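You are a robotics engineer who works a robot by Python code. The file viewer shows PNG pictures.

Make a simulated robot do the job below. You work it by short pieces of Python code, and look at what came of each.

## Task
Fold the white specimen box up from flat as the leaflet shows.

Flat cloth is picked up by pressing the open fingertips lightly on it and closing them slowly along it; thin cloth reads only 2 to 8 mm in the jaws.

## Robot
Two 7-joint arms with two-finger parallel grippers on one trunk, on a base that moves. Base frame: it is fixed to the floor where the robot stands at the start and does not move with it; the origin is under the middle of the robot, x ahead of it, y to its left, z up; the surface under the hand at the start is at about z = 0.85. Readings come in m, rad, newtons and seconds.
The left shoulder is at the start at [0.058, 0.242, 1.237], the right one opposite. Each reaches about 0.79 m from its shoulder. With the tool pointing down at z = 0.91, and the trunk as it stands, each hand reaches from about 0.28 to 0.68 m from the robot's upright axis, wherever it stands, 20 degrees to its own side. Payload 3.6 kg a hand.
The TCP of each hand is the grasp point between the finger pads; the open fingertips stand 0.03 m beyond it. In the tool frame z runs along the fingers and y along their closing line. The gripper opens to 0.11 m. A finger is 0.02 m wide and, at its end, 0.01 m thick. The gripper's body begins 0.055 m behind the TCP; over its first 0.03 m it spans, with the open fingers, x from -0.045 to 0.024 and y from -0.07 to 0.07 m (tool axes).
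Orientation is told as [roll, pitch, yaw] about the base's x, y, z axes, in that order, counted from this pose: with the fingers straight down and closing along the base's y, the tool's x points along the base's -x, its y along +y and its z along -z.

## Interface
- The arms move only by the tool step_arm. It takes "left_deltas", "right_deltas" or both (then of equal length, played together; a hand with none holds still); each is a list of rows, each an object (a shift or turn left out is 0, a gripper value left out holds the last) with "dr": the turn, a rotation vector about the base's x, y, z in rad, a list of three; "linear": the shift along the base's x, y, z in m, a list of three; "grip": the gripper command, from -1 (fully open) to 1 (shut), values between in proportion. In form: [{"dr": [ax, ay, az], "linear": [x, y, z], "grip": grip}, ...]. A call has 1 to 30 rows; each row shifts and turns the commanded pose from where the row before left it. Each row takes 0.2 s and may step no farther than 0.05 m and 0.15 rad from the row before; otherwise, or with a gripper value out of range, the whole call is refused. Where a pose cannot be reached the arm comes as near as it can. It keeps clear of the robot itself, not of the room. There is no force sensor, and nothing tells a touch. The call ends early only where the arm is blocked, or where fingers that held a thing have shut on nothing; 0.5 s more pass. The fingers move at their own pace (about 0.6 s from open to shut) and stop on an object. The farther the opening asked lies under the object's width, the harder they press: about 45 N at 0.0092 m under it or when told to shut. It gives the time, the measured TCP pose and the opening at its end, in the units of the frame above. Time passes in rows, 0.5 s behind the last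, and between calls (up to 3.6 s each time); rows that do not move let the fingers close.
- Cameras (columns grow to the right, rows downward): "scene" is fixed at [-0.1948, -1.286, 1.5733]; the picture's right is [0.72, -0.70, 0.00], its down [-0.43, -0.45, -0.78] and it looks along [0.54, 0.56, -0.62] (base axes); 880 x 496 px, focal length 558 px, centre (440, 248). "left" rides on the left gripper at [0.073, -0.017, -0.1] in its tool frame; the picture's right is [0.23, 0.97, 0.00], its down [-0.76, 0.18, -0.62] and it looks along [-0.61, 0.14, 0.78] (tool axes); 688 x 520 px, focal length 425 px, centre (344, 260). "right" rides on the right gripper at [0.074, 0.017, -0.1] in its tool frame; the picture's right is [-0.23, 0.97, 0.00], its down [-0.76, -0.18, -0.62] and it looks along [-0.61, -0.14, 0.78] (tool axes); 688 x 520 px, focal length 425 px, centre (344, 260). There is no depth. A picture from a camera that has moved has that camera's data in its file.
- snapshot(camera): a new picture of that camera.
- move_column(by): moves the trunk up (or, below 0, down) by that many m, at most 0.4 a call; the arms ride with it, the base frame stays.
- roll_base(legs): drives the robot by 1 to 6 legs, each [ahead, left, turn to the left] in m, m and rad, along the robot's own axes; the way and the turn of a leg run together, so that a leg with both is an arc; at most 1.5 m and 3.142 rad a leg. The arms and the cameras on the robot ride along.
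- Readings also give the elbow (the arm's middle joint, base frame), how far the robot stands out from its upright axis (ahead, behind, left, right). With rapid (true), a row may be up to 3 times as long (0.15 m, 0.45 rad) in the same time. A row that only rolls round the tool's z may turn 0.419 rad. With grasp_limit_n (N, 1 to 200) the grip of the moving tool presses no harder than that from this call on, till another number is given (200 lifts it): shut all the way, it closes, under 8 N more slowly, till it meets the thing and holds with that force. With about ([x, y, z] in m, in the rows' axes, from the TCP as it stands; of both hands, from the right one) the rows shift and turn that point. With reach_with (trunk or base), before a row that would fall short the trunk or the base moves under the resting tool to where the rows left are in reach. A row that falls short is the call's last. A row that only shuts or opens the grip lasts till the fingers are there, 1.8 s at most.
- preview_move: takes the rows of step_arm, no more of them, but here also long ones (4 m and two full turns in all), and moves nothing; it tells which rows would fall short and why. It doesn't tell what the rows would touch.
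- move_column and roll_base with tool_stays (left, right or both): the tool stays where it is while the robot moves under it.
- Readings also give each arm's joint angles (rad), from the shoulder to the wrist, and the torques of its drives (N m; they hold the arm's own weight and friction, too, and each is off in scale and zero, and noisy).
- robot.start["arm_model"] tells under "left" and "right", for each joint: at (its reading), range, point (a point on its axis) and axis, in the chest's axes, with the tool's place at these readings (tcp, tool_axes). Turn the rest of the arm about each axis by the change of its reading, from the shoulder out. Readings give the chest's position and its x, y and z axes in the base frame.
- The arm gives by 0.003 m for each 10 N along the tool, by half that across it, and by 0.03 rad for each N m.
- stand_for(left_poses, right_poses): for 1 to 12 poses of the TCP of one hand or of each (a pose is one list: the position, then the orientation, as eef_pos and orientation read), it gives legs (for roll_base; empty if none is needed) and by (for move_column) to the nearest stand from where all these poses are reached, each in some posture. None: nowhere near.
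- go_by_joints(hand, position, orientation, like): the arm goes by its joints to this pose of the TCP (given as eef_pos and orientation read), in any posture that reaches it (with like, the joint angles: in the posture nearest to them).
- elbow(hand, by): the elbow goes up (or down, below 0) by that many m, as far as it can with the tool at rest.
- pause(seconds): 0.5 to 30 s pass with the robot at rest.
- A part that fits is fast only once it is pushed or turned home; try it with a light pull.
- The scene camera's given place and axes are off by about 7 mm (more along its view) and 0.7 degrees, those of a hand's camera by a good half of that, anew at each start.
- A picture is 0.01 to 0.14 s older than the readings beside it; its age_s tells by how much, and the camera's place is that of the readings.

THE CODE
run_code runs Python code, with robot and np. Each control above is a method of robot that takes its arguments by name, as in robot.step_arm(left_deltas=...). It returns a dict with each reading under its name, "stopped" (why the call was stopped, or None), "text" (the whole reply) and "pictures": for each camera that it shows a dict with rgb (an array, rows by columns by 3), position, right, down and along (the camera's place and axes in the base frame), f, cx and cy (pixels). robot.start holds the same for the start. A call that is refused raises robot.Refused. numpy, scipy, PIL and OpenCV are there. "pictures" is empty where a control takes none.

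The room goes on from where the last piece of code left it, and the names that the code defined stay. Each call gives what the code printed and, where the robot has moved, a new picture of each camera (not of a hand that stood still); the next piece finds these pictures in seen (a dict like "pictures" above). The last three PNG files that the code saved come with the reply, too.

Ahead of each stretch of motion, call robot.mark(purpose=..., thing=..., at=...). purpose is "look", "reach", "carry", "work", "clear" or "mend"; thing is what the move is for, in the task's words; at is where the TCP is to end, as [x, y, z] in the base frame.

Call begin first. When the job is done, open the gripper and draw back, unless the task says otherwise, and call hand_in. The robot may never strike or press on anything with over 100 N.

Request:
begin()

```text
The code runs in /workdir/runs/start0.
t: 0.0
left_eef_pos: [0.3477, -0.0097, 1.1325]
left_orientation: [-0.001, 0.0, 0.0]
left_opening: 0.1099
left_joint angles: [2.096, 0.208, -1.698, 1.916, 2.461, -1.684, 2.161]
left_joint torques: [12.26, 2.53, 5.92, -1.93, 0.01, 0.01, 0.08]
left_elbow: [0.3413, 0.2803, 1.3589]
right_eef_pos: [0.3421, -0.4561, 1.1658]
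right_orientation: [-0.001, 0.0, 0.0]
right_opening: 0.1101
right_joint angles: [0.967, 1.52, -0.433, 1.995, 2.789, -2.601, 1.552]
right_joint torques: [7.77, 10.34, 5.83, -0.41, 0.02, -0.04, -0.01]
right_elbow: [0.0957, -0.5552, 1.2387]
trunk travel left (down, up): [-0.352, 0.411]
robot x, y, heading: [0.0004, 0.0023, -0.002]
stands out: [0.421, 0.27, 0.335, 0.617]
chest position: [0.0389, -0.0003, 1.2389]
chest axes: [[0.9944, 0.0, -0.1054], [0.0, 1.0, 0.0002], [0.1054, -0.0002, 0.9944]]
at 0 s; pictures: scene, right, left
```

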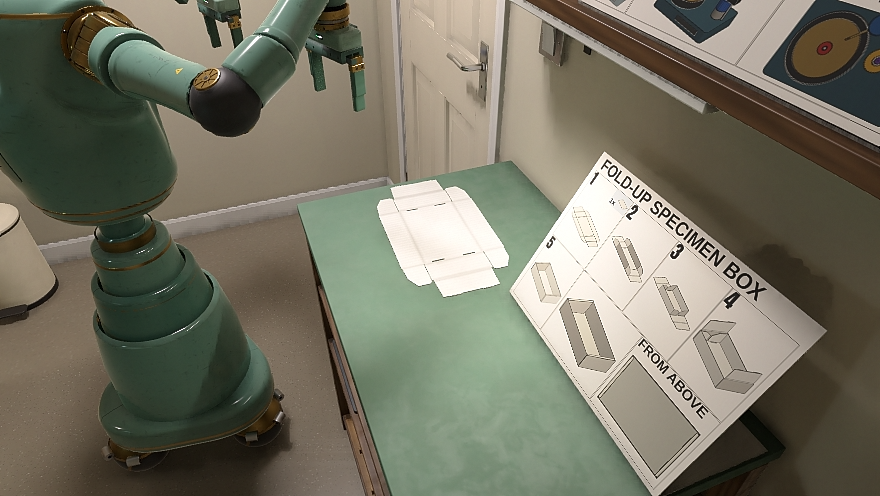

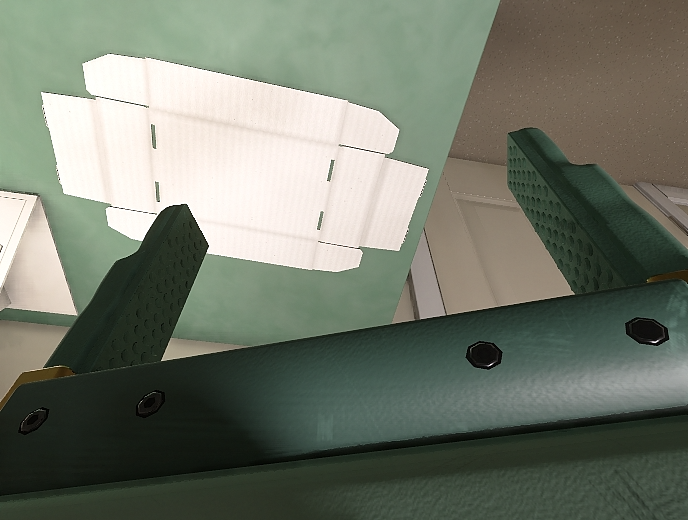

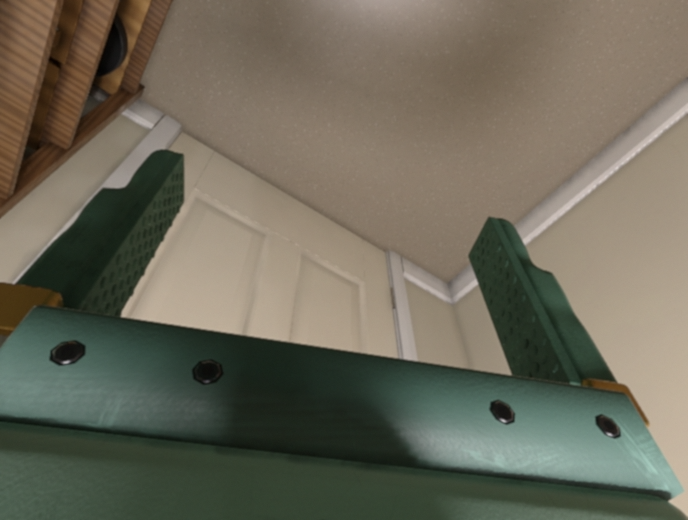

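```python
from PIL import Image
import cv2
P=robot.start["pictures"]
for k,v in P.items():
    print(k,{a:b for a,b in v.items() if a!='rgb'})
    Image.fromarray(v['rgb']).save(f'start_{k}.png')
print(robot.start.keys())
print(robot.start['arm_model'])
im=Image.fromarray(P['scene']['rgb'])
im.crop((490,140,840,496)).resize((1400,1424),Image.LANCZOS).save('leaf.png')
im.crop((360,160,530,310)).resize((1360,1200),Image.LANCZOS).save('blank.png')
Image.fromarray(P['right']['rgb']).crop((20,30,450,290)).resize((1720,1040),Image.LANCZOS).save('blank_r.png')
```

```text
scene {'position': array([-0.1948, -1.286 ,  1.5733]), 'right': array([ 0.7186, -0.6954,  0.    ]), 'down': array([-0.4325, -0.4469, -0.7831]), 'along': array([ 0.5446,  0.5627, -0.6219]), 'f': 558.5, 'cx': 440.0, 'cy': 248.0, 'age_s': 0.059}
right {'position': array([ 0.2677, -0.4382,  1.2664]), 'right': array([ 0.2268,  0.9739, -0.001 ]), 'down': array([ 0.762 , -0.1768,  0.623 ]), 'along': array([ 0.6066, -0.142 , -0.7822]), 'f': 425.4, 'cx': 344.0, 'cy': 260.0, 'age_s': 0.048}
left {'position': array([ 0.2762, -0.0267,  1.2338]), 'right': array([-2.276e-01,  9.738e-01, -6.000e-04]), 'down': array([0.761 , 0.1783, 0.6238]), 'along': array([ 0.6074,  0.1415, -0.7816]), 'f': 425.4, 'cx': 344.0, 'cy': 260.0, 'age_s': 0.049}
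dict_keys(['stopped', 'text', 't', 'left_eef_pos', 'left_orientation', 'left_opening', 'left_joint angles', 'left_joint torques', 'left_elbow', 'right_eef_pos', 'right_orientation', 'right_opening', 'right_joint angles', 'right_joint torques', 'right_elbow', 'trunk travel left (down, up)', 'robot x, y, heading', 'stands out', 'chest position', 'chest axes', 'pictures', 'arm_model'])
{'left': {'at': [2.09614, 0.20769, -1.69768, 1.9155, 2.46074, -1.68477, 2.16072], 'range': [[-1.15192, 2.96706], [-0.40143, 2.56563], [-2.56563, 2.56563], [0.03491, 2.51327], [-2.86234, 2.86234], [-2.86234, 2.86234], [-3.00197, 3.00197]], 'point': [[0.0195, 0.1739, 0.0002], [0.0195, 0.242, 0.0002], [0.0987, 0.2613, 0.0461], [0.2906, 0.2781, 0.1532], [0.3107, 0.1835, 0.1507], [0.299, -0.009, 0.117], [0.3047, -0.009, 0.0623]], 'axis': [[0.0, -1.0, 0.0002], [-0.5018, 0.0002, 0.865], [-0.8464, -0.2064, -0.491], [0.4752, 0.1236, -0.8712], [0.0597, 0.9833, 0.1721], [-0.7683, 0.4815, 0.4216], [-0.1053, 0.0, 0.9944]], 'slides': [False, False, False, False, False, False, False], 'tcp': [0.319, -0.009, -0.072], 'tool_axes': [[-0.9944, -0.0002, -0.1053], [-0.0002, 1.0, 0.0], [0.1053, 0.0, -0.9944]]}, 'right': {'at': [0.96726, 1.52071, -0.43354, 1.99578, 2.78991, -2.60106, 1.55142], 'range': [[-1.15192, 2.96706], [-0.40143, 2.56563], [-2.56563, 2.56563], [0.03491, 2.51327], [-2.86234, 2.86234], [-2.86234, 2.86234], [-3.00197, 3.00197]], 'point': [[0.0195, -0.1734, 0.0003], [0.0195, -0.2414, 0.0003], [0.0233, -0.3349, -0.0024], [0.0574, -0.5524, 0.0063], [0.1395, -0.539, 0.0555], [0.2897, -0.4546, 0.1487], [0.2955, -0.4546, 0.094]], 'axis': [[0.0, -1.0, 0.0002], [-0.5672, -0.0002, -0.8236], [0.0412, -0.9988, -0.0282], [-0.5082, -0.0453, 0.8601], [0.7668, 0.431, 0.4757], [0.9136, -0.0165, -0.4062], [0.1053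, -0.0009, -0.9944]], 'slides': [False, False, False, False, False, False, False], 'tcp': [0.3097, -0.4547, -0.0402], 'tool_axes': [[-0.9944, -0.0009, -0.1053], [-0.0008, 1.0, -0.001], [0.1053, -0.0009, -0.9944]]}}
at 0 s; pictures: leaf.png, blank.png, blank_r.png
```

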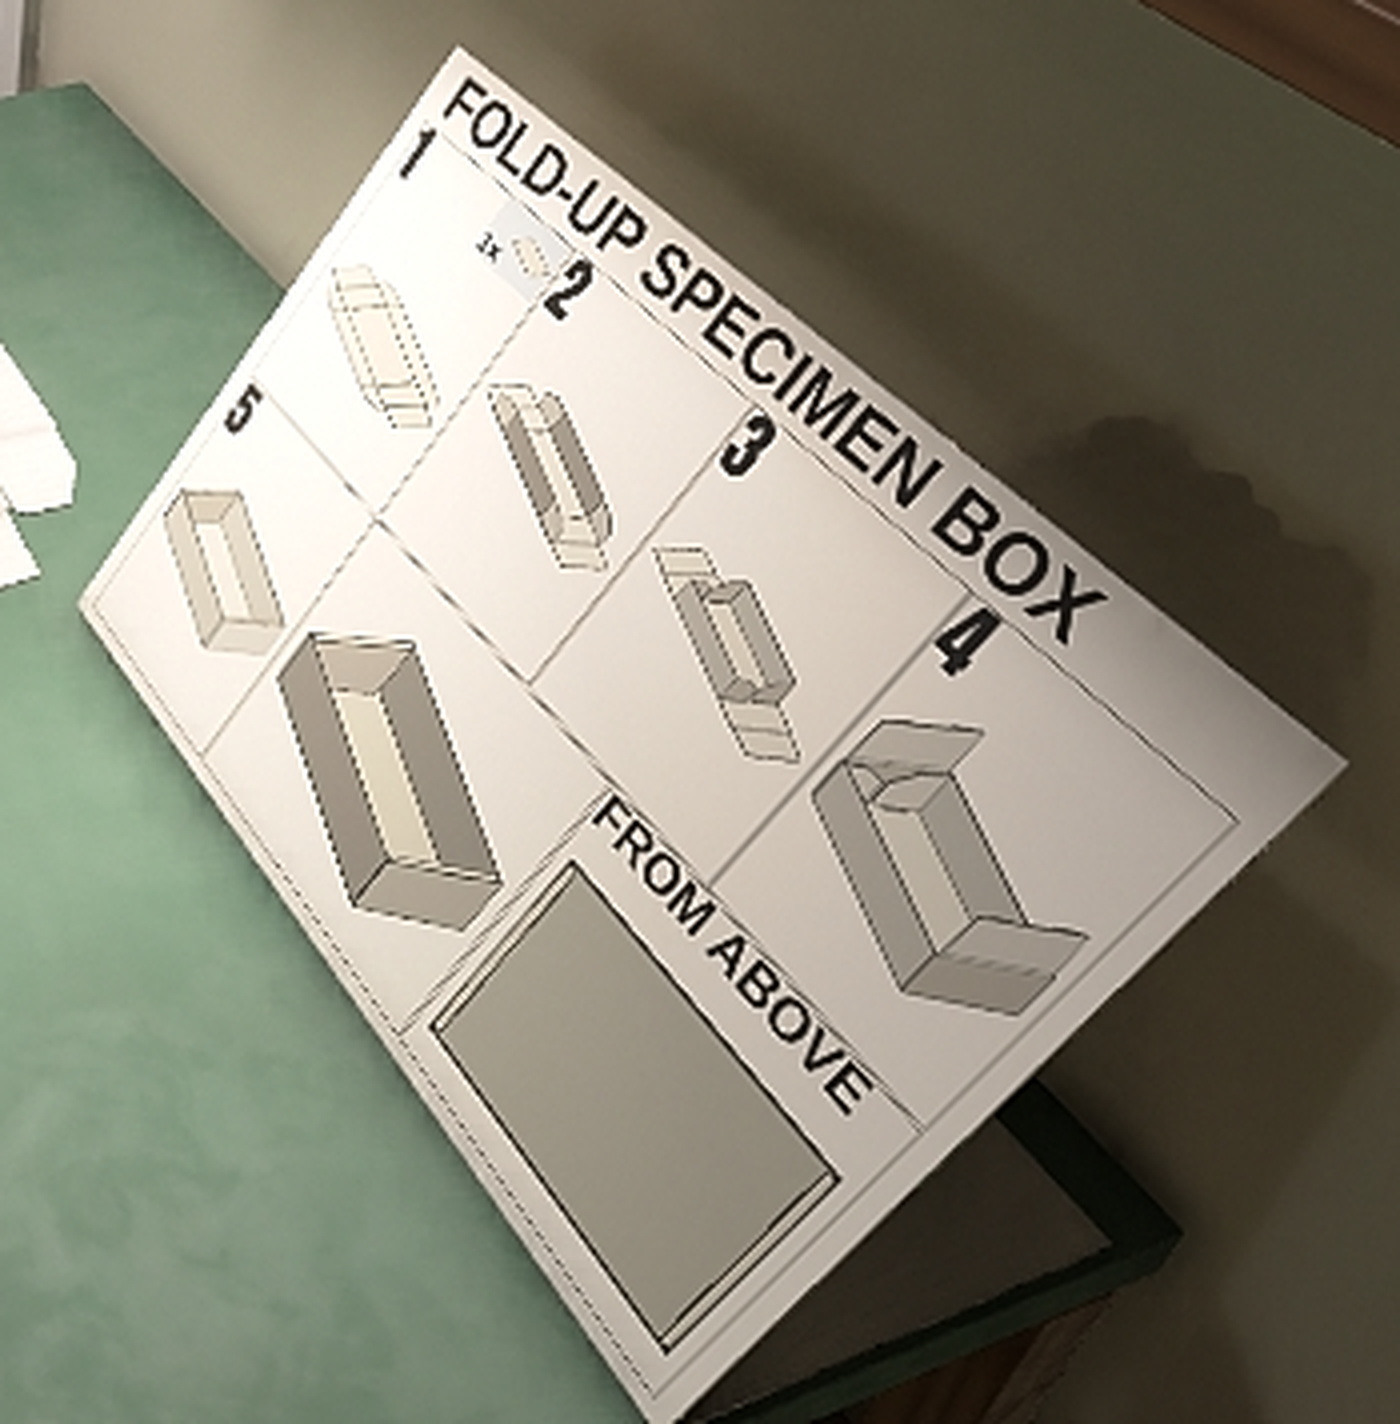

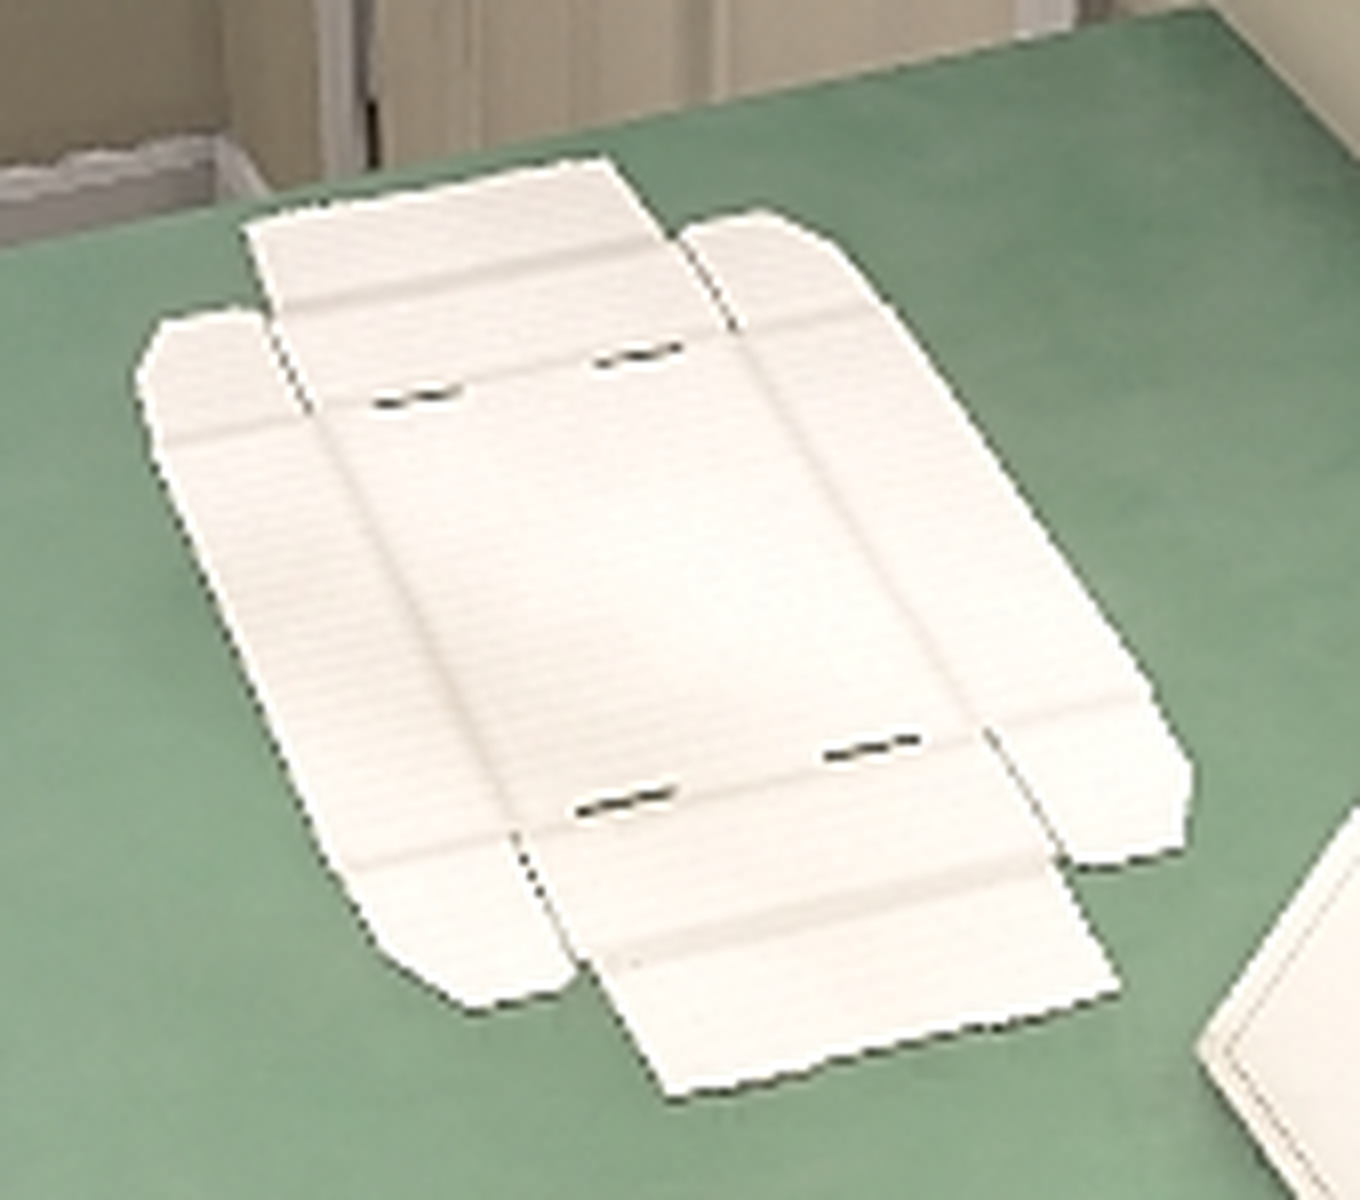

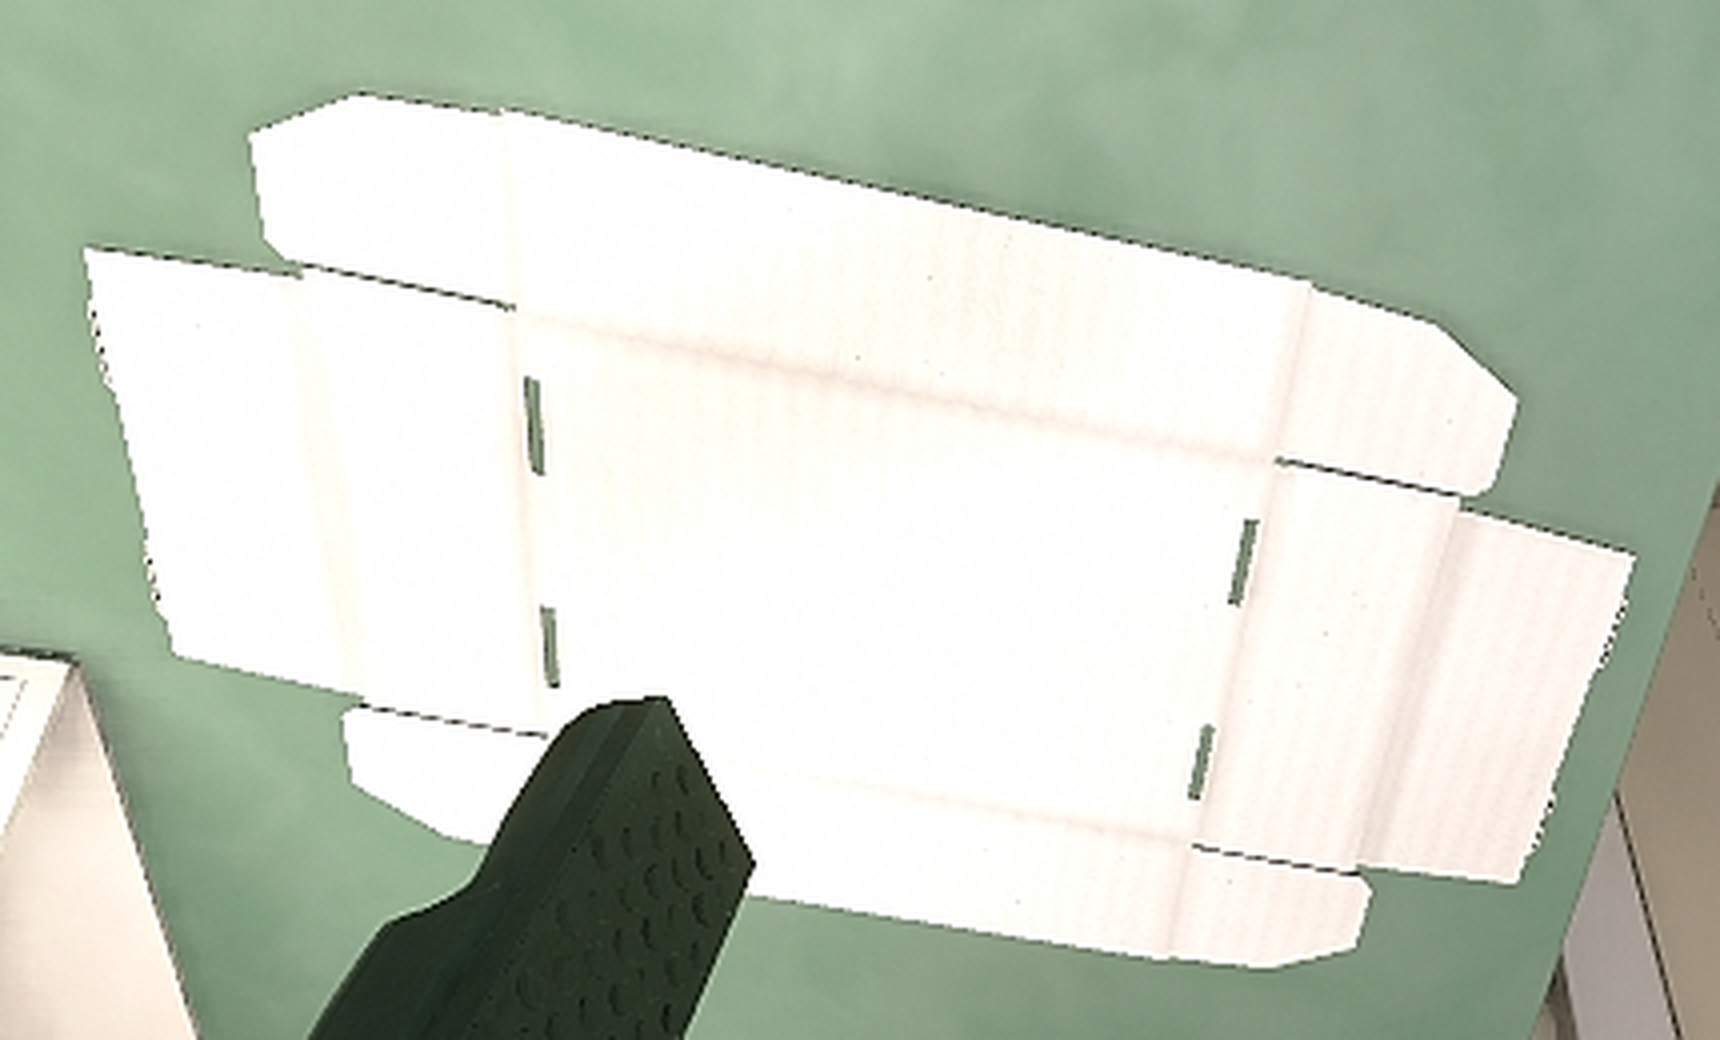

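```python
def ray(cam,u,v):
    d=cam['along']+cam['right']*(u-cam['cx'])/cam['f']+cam['down']*(v-cam['cy'])/cam['f']
    return cam['position'],d/np.linalg.norm(d)
def onz(cam,u,v,z):
    o,d=ray(cam,u,v); return o+d*(z-o[2])/d[2]
def proj(cam,p):
    q=np.asarray(p)-cam['position']; z=q@cam['along']
    return np.stack([cam['cx']+cam['f']*(q@cam['right'])/z, cam['cy']+cam['f']*(q@cam['down'])/z],-1)
def tri(obs):
    A=np.zeros((3,3));b=np.zeros(3)
    for cam,u,v in obs:
        o,d=ray(cam,u,v);M=np.eye(3)-np.outer(d,d);A+=M;b+=M@o
    p=np.linalg.solve(A,b)
    e=[np.linalg.norm(np.cross(p-ray(c,u,v)[0],ray(c,u,v)[1])) for c,u,v in obs]
    return p,e
np.set_printoptions(precision=4,suppress=True,linewidth=150)
S0=P['scene'];R0=P['right'];L0=P['left']
def s(u,v): return (360+u/8,160+v/8)
def r(u,v): return (20+u/4,30+v/4)
pts={'A near tip':((668,1100),(85,247)),'A far tip':((1122,991),(175,655)),'B near tip':((243,226),(1636,554)),'B far tip':((607,157),(1519,884)),
'floor A near':((514,832),(515,308)),'floor A far':((988,730),(546,736)),'floor B near':((311,411),(1277,460)),'floor B far':((736,331),(1193,846)),
'earA near1':((470,1012),(249,134)),'earA near2':((378,950),(355,94)),'earB near1':((163,322),(1518,400)),'earB far1':((765,210),(1357,946)),'earA far1':((1184,850),(352,782))}
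for k,(a,b) in pts.items():
    p,e=tri([(S0,*s(*a)),(R0,*r(*b))])
    print(k,p,np.round(e,4),onz(S0,*s(*a),0.852),onz(R0,*r(*b),0.852))
src=np.float32([[604,151.5],[827,330.5],[654,498],[509.5,291]])
dst=np.float32([[0,0],[1400,0],[1400,1000],[0,1000]])
H=cv2.getPerspectiveTransform(src-0.5,dst)
Image.fromarray(cv2.warpPerspective(S0['rgb'],H,(1400,1000),flags=cv2.INTER_CUBIC)).save('leaf.png')
def topview(cam,z,x0,x1,y0,y1,res=0.0005):
    xs=np.arange(x1,x0,-res);ys=np.arange(y1,y0,-res)
    X,Y=np.meshgrid(xs,ys,indexing='ij')
    uv=proj(cam,np.stack([X,Y,np.full_like(X,z)],-1)).astype(np.float32)
    return cv2.remap(cam['rgb'],uv[...,0]-0.5,uv[...,1]-0.5,cv2.INTER_CUBIC)
Image.fromarray(topview(S0,0.85,-0.2,1.1,-1.4,0.1,0.001)).save('top_s.png')
Image.fromarray(topview(R0,0.85,-0.2,1.1,-1.4,0.1,0.001)).save('top_r.png')
```

```text
A near tip [ 0.3298 -0.7471  0.8556] [0.005 0.005] [ 0.3381 -0.7448  0.852 ] [ 0.3257 -0.7467  0.852 ]
A far tip [ 0.4323 -0.7964  0.8553] [0.0061 0.0061] [ 0.443  -0.7935  0.852 ] [ 0.4274 -0.7948  0.852 ]
B near tip [ 0.4907 -0.4006  0.8634] [0.0078 0.0078] [ 0.5116 -0.3848  0.852 ] [ 0.4884 -0.3972  0.852 ]
B far tip [ 0.5959 -0.4457  0.8596] [0.0089 0.0089] [ 0.6173 -0.4323  0.852 ] [ 0.5908 -0.4437  0.852 ]
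floor A near [ 0.3659 -0.6544  0.8588] [0.006 0.006] [ 0.3783 -0.6485  0.852 ] [ 0.3618 -0.6547  0.852 ]
floor A far [ 0.4799 -0.7088  0.8568] [0.007 0.007] [ 0.4938 -0.7035  0.852 ] [ 0.4747 -0.7077  0.852 ]
floor B near [ 0.4442 -0.4856  0.8627] [0.0072 0.0072] [ 0.4627 -0.4728  0.852 ] [ 0.4412 -0.484   0.852 ]
floor B far [ 0.5589 -0.5384  0.8592] [0.008 0.008] [ 0.5779 -0.5277  0.852 ] [ 0.5543 -0.5372  0.852 ]
earA near1 [ 0.3163 -0.6936  0.8569] [0.005 0.005] [ 0.3254 -0.6901  0.852 ] [ 0.3123 -0.6938  0.852 ]
earA near2 [ 0.3138 -0.6641  0.8595] [0.0048 0.0048] [ 0.3244 -0.6581  0.852 ] [ 0.3102 -0.6656  0.852 ]
earB near1 [ 0.4413 -0.4245  0.8649] [0.0071 0.0071] [ 0.4614 -0.4085  0.852 ] [ 0.4395 -0.4215  0.852 ]
earB far1 [ 0.6101 -0.4988  0.8582] [0.0091 0.0091] [ 0.6305 -0.4874  0.852 ] [ 0.6036 -0.4971  0.852 ]
earA far1 [ 0.482  -0.7731  0.855 ] [0.0066 0.0066] [ 0.4936 -0.7697  0.852 ] [ 0.4763 -0.7708  0.852 ]
at 0 s; pictures: leaf.png, top_s.png, top_r.png
```

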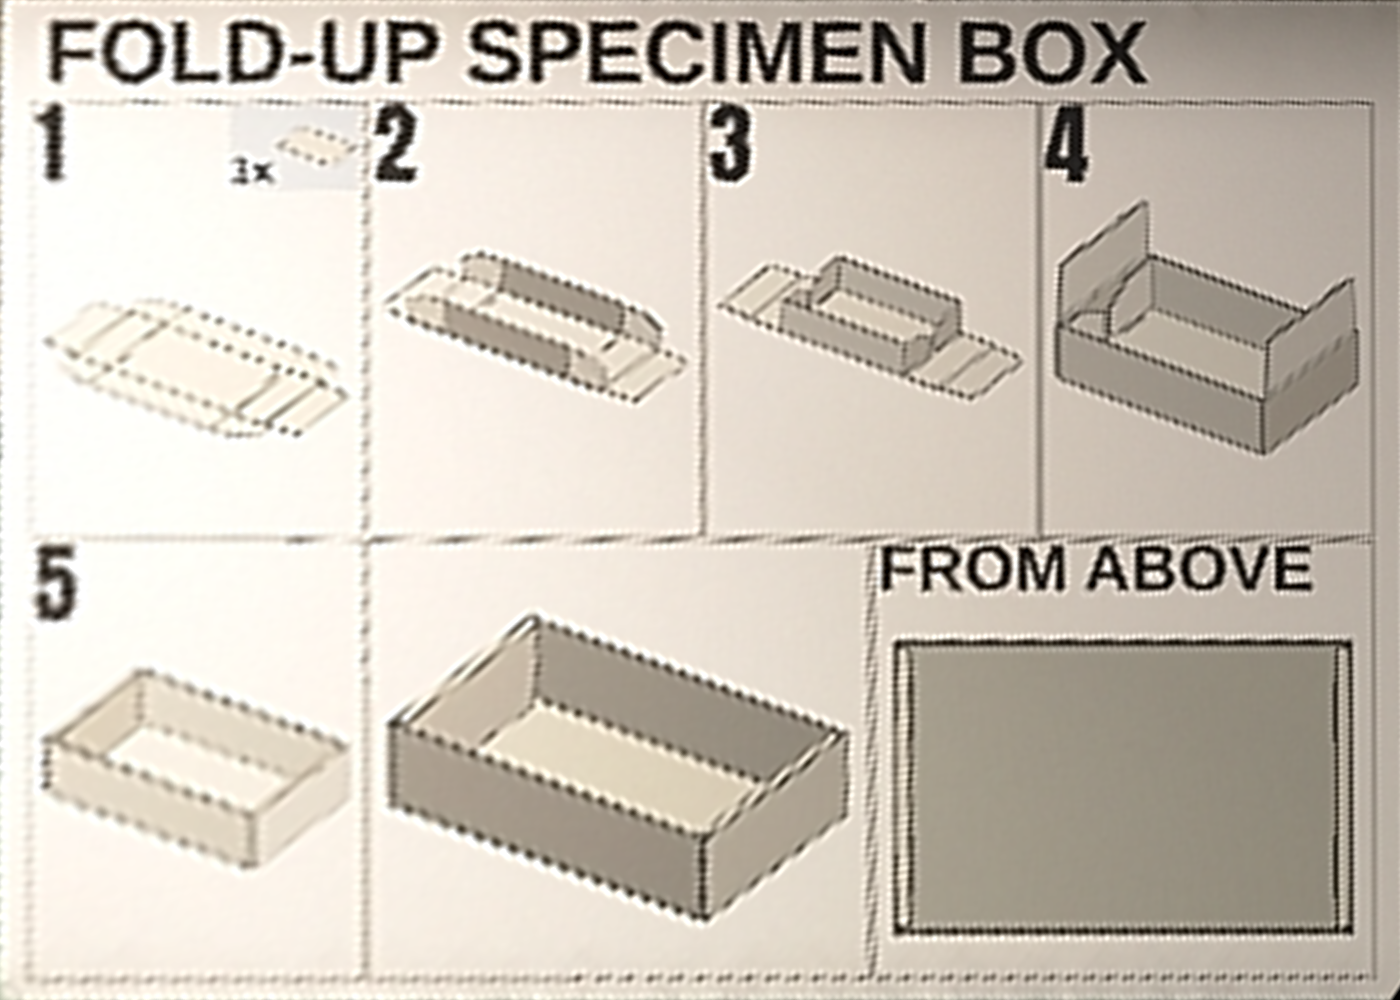

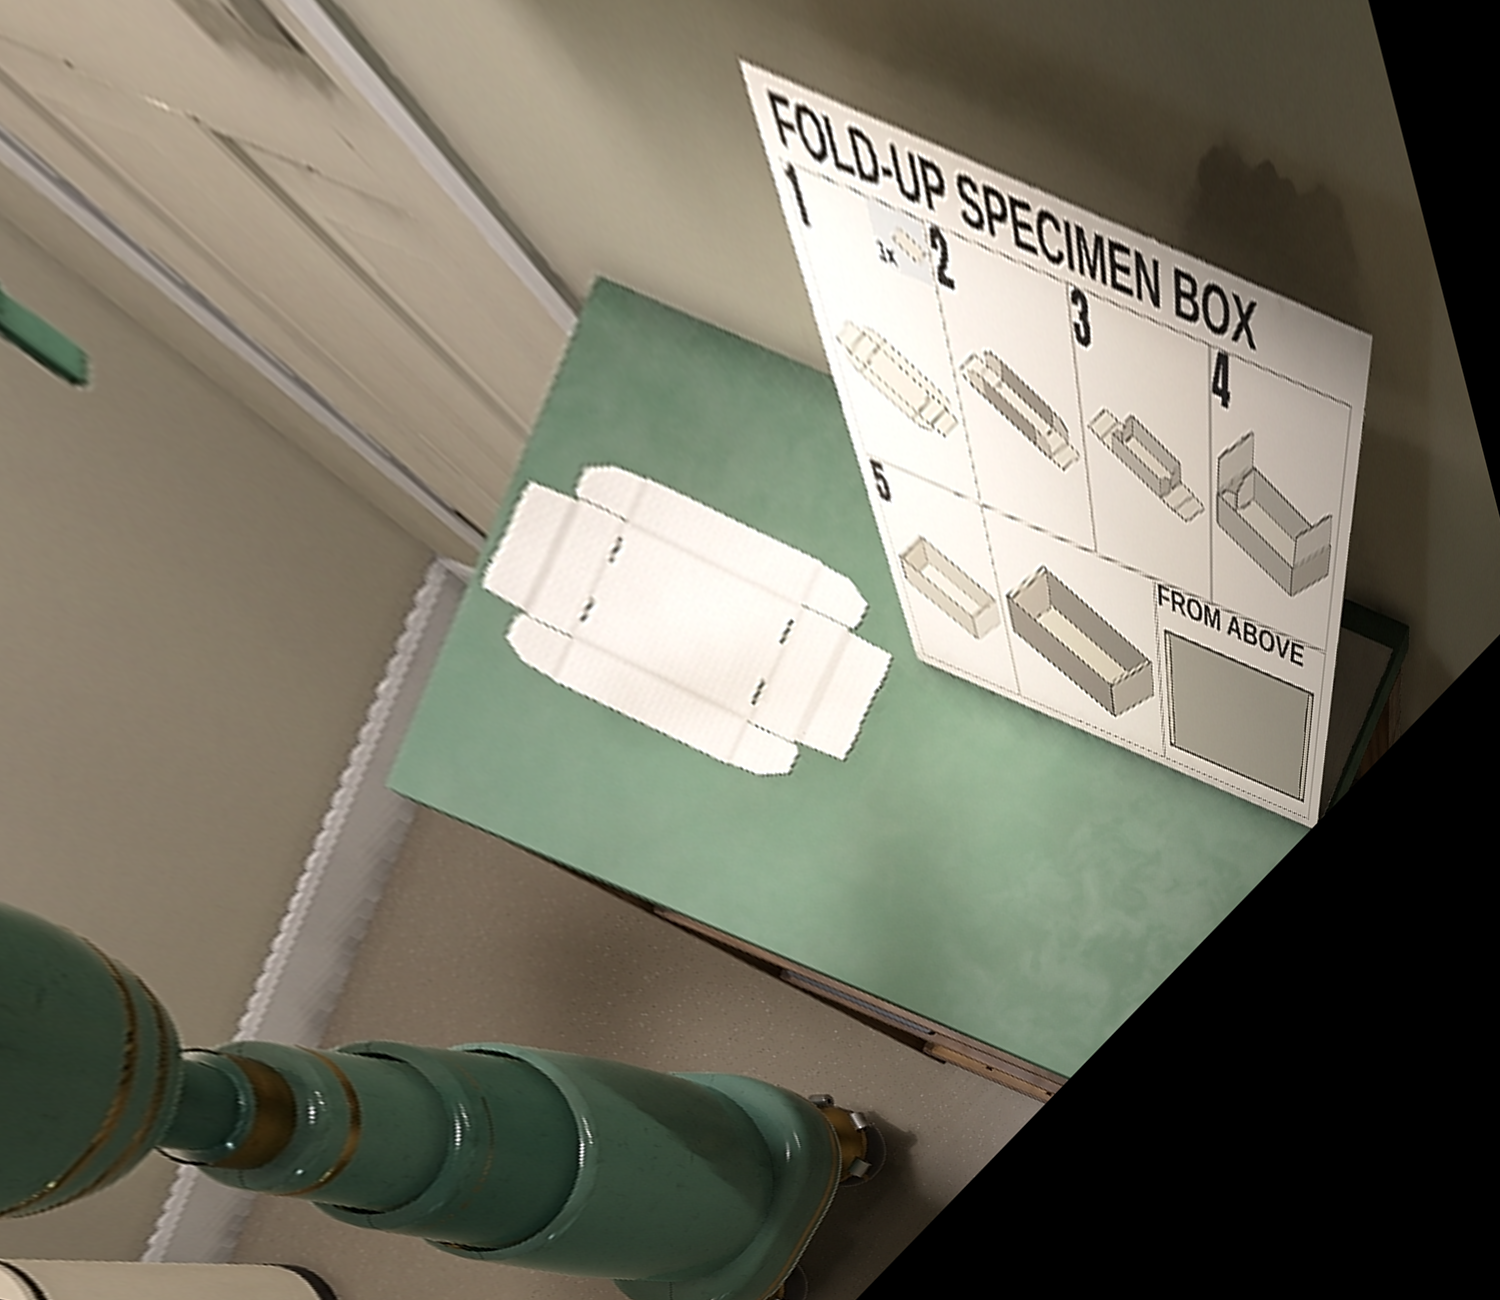

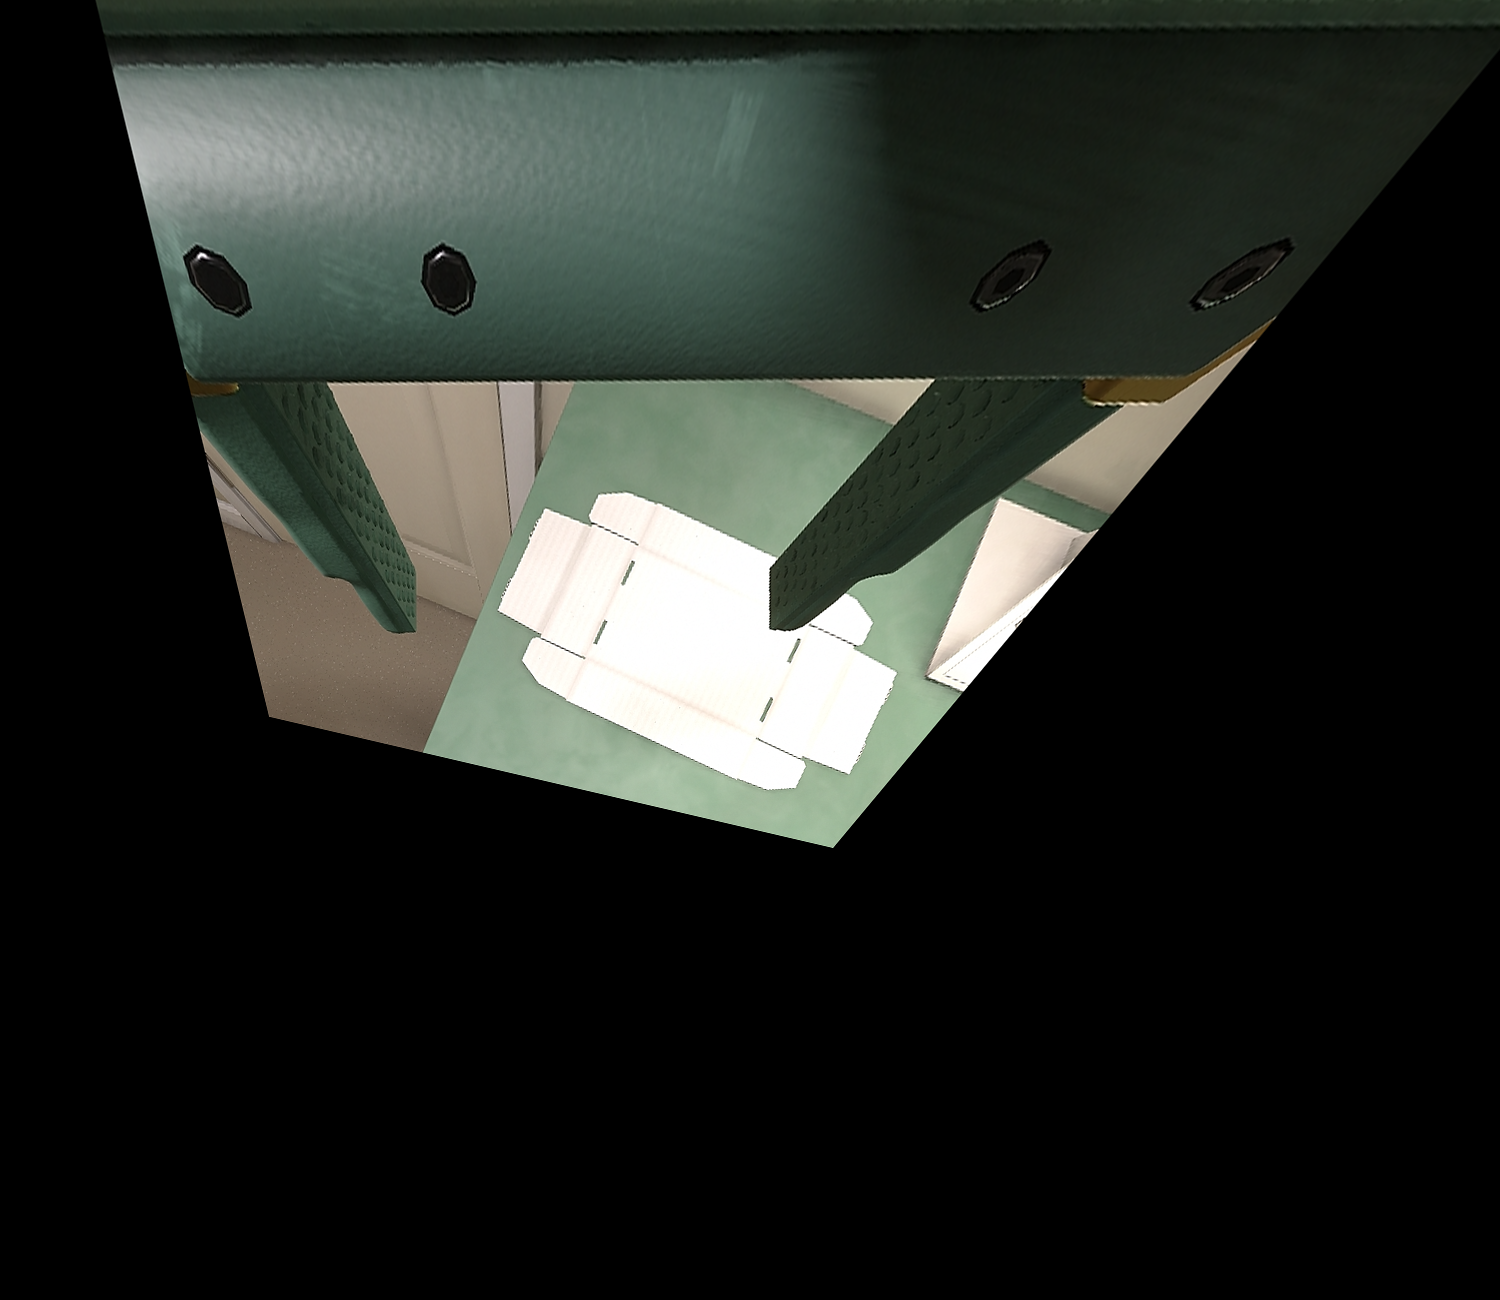

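```python
def crop(cam,box,k,name,gamma=1.0,inter=Image.BICUBIC):
    a=cam['rgb'] if isinstance(cam,dict) else cam
    a=(255*(a/255.)**gamma).astype(np.uint8)
    im=Image.fromarray(a).crop(box); im=im.resize((int(im.width*k),int(im.height*k)),inter); im.save(name); return im
crop(R0,(480,110,688,310),6,'f1.png',0.5)
crop(R0,(20,190,230,400),6,'f2.png',0.5)
crop(S0,(180,0,400,130),7,'f3.png',0.7)
```

```text
at 0 s; pictures: f1.png, f2.png, f3.png
```

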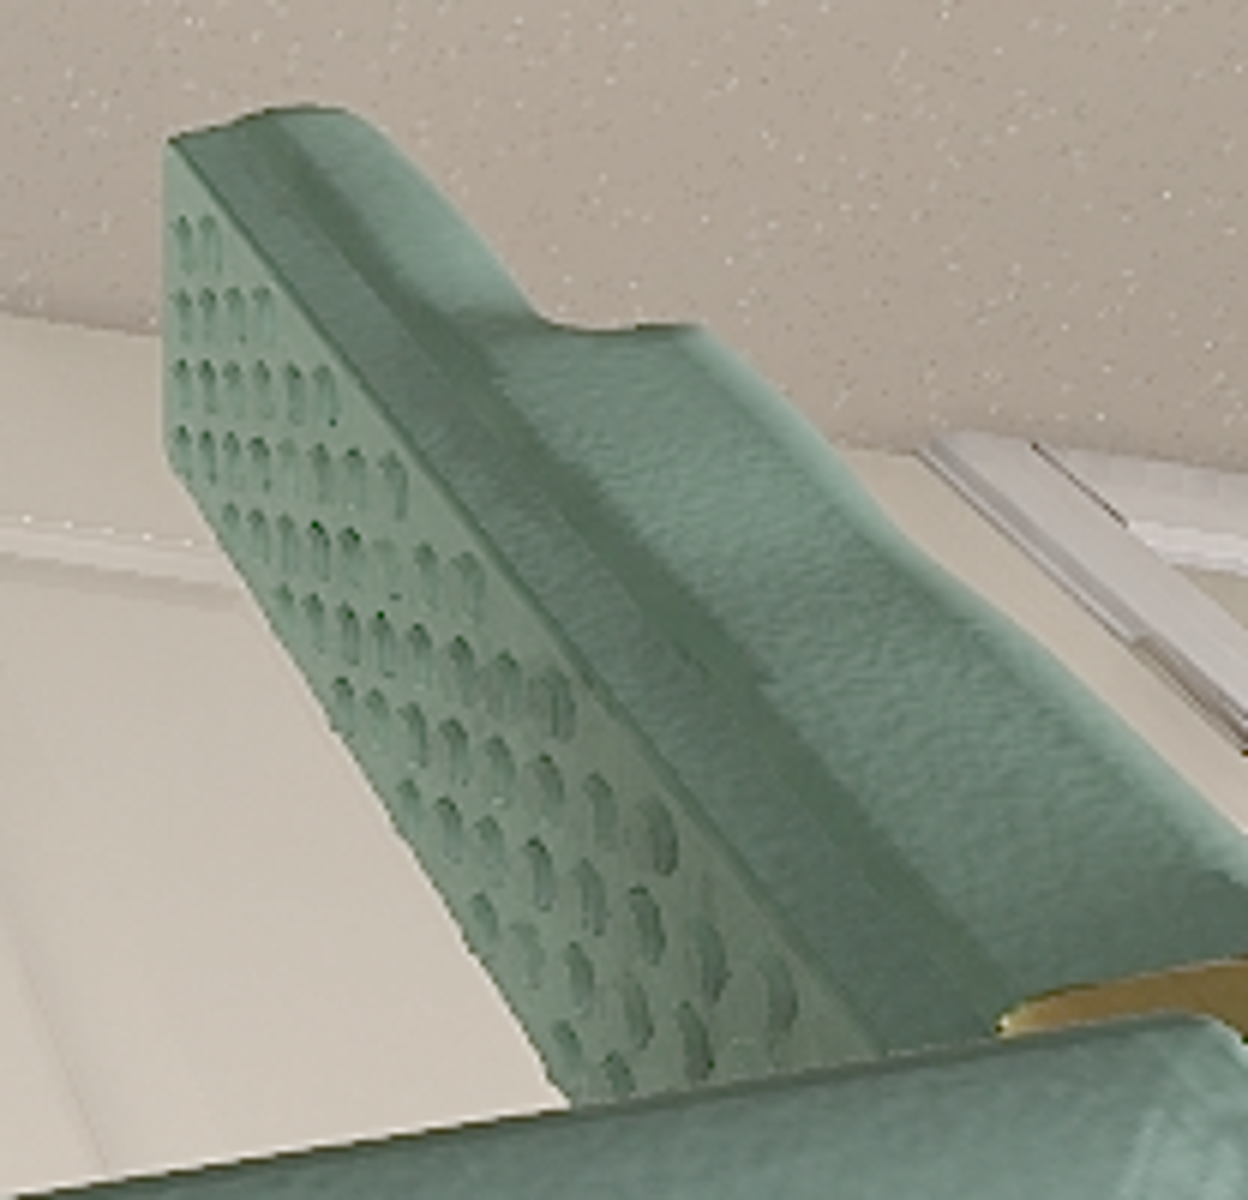

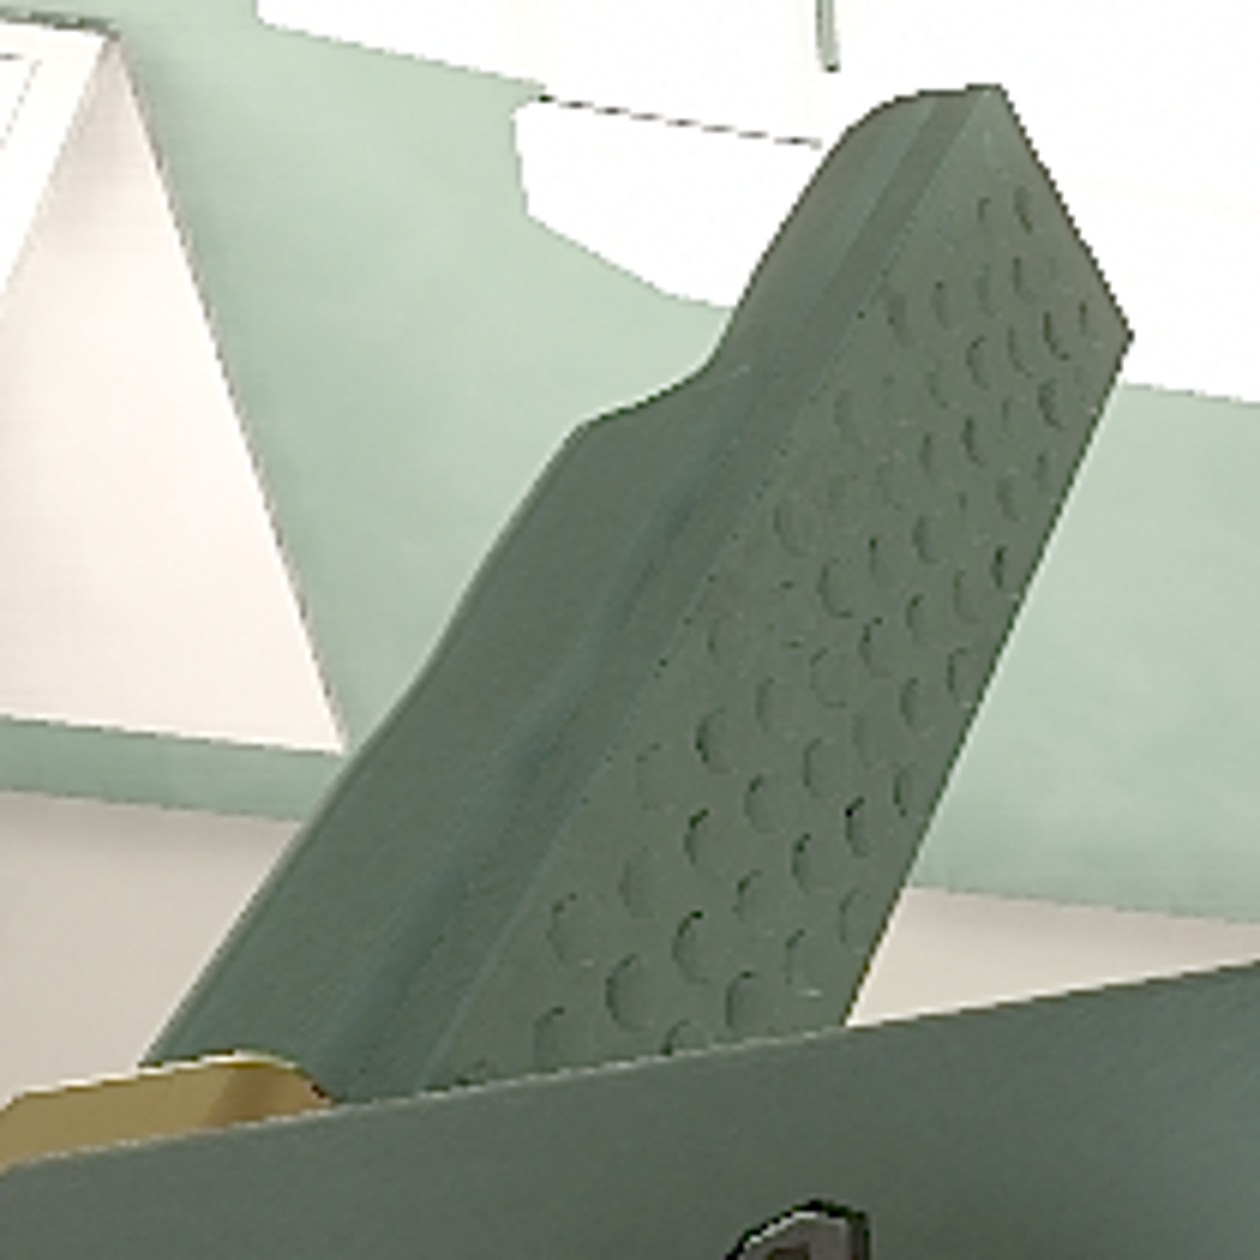

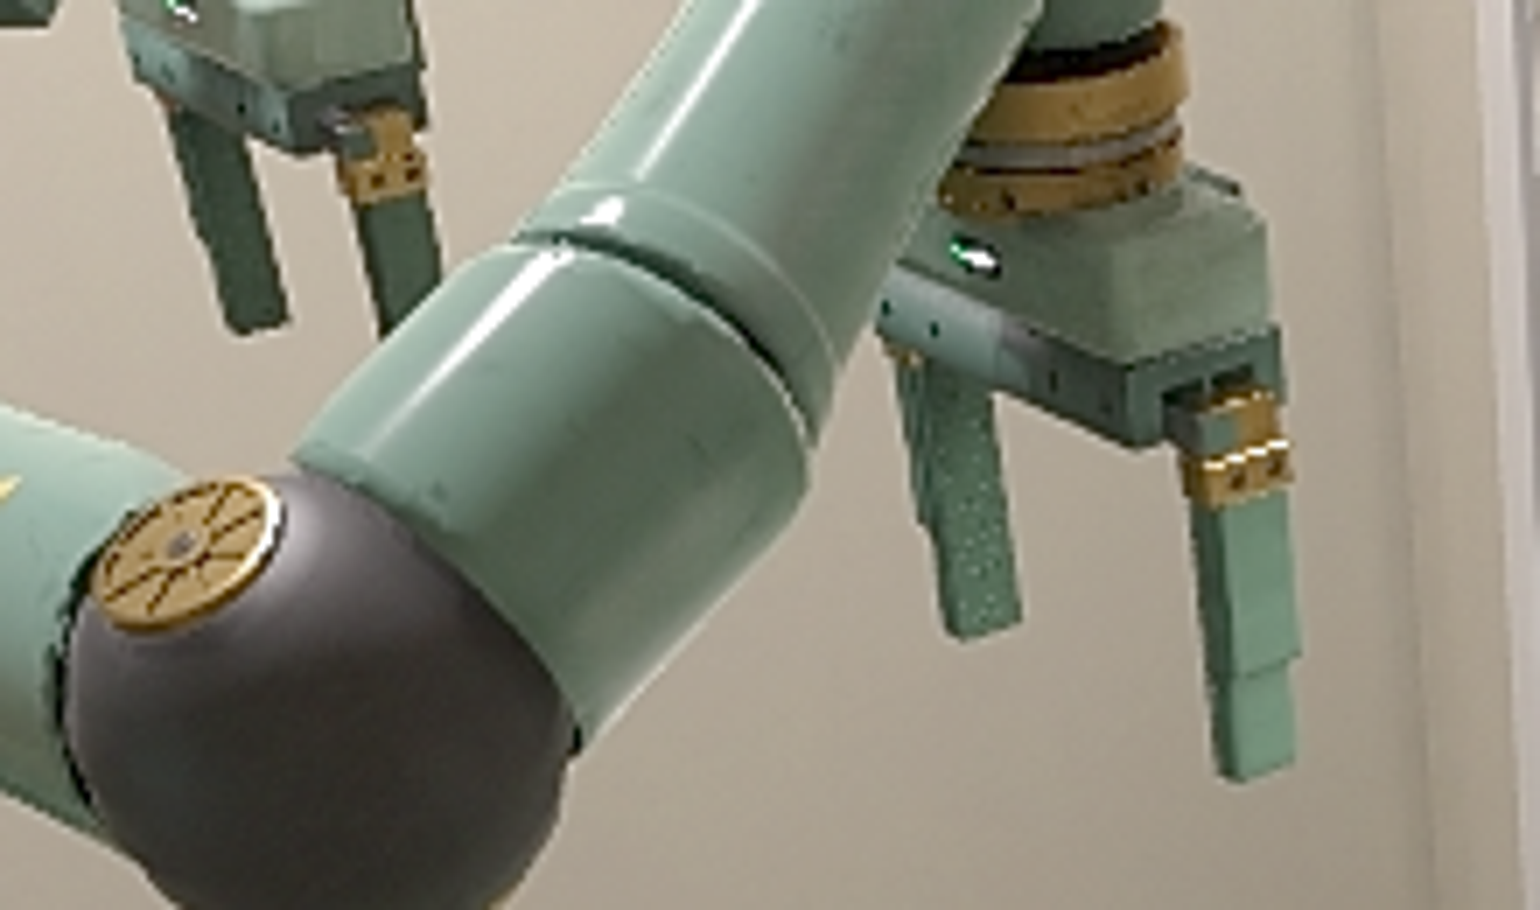

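```python
from scipy.spatial.transform import Rotation as Rot
from scipy.optimize import least_squares
R00=np.diag([-1.,1.,-1.])
def ori2R(o): return Rot.from_euler('xyz',o).as_matrix()@R00
def R2ori(R): return Rot.from_matrix(R@R00.T).as_euler('xyz')
def cam_in_tool(cam,p,R):
    c=dict(cam); c['position']=R.T@(cam['position']-p)
    for k in('right','down','along'): c[k]=R.T@cam[k]
    return c
st=robot.start
ct=cam_in_tool(R0,np.array(st['right_eef_pos']),ori2R(st['right_orientation']))
print({k:ct[k] for k in('position','right','down','along')})
def onplane(cam,u,v,ax,val):
    o,d=ray(cam,u,v); return o+d*(val-o[ax])/d[ax]
f1=lambda u,v:(480+u/6,110+v/6); f2=lambda u,v:(20+u/6,190+v/6)
for uv in [(167,140),(165,462),(570,1105),(880,1055)]: print('pad+',onplane(ct,*f1(*uv),1,0.055))
for uv in [(1000,86),(1133,335),(848,1022),(420,1085)]: print('pad-',onplane(ct,*f2(*uv),1,-0.055))
for uv in [(167,140),(240,118),(300,105),(350,110),(440,195),(535,315),(600,330),(695,325),(900,535),(1248,835)]: print('side+',onplane(ct,*f1(*uv),0,0.0105))
for uv in [(1000,86),(920,92),(850,125),(770,240),(715,360),(580,425),(410,690),(140,1060)]: print('side-',onplane(ct,*f2(*uv),0,0.0105))
crop(R0,(30,40,200,250),7,'f1.png',3)
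crop(R0,(290,80,450,290),7,'f2.png',3)
```

```text
{'position': array([ 0.0744,  0.0178, -0.1006]), 'right': array([-0.2268,  0.9739,  0.    ]), 'down': array([-0.762 , -0.1774, -0.6228]), 'along': array([-0.6066, -0.1412,  0.7823])}
pad+ [0.0138 0.055  0.025 ]
pad+ [-0.0051  0.055   0.0249]
pad+ [-0.0044  0.055  -0.0277]
pad+ [ 0.014   0.055  -0.0447]
pad- [ 0.01   -0.055   0.0309]
pad- [-0.0089 -0.055   0.0308]
pad- [-0.009  -0.055  -0.0237]
pad- [ 0.011  -0.055  -0.0419]
side+ [0.0105 0.057  0.0318]
side+ [0.0105 0.0611 0.0325]
side+ [0.0105 0.0642 0.0326]
side+ [0.0105 0.0661 0.0307]
side+ [0.0105 0.0665 0.0195]
side+ [0.0105 0.0658 0.0065]
side+ [0.0105 0.0677 0.0041]
side+ [0.0105 0.0712 0.003 ]
side+ [ 0.0105  0.0708 -0.015 ]
side+ [ 0.0105  0.0718 -0.0344]
side- [ 0.0105 -0.0544  0.0299]
side- [ 0.0105 -0.0601  0.0313]
side- [ 0.0105 -0.0638  0.029 ]
side- [ 0.0105 -0.0644  0.0171]
side- [ 0.0105 -0.063   0.0056]
side- [ 0.0105 -0.0691  0.0019]
side- [ 0.0105 -0.0686 -0.0175]
side- [ 0.0105 -0.0698 -0.0378]
at 0 s; pictures: f1.png, f2.png
```

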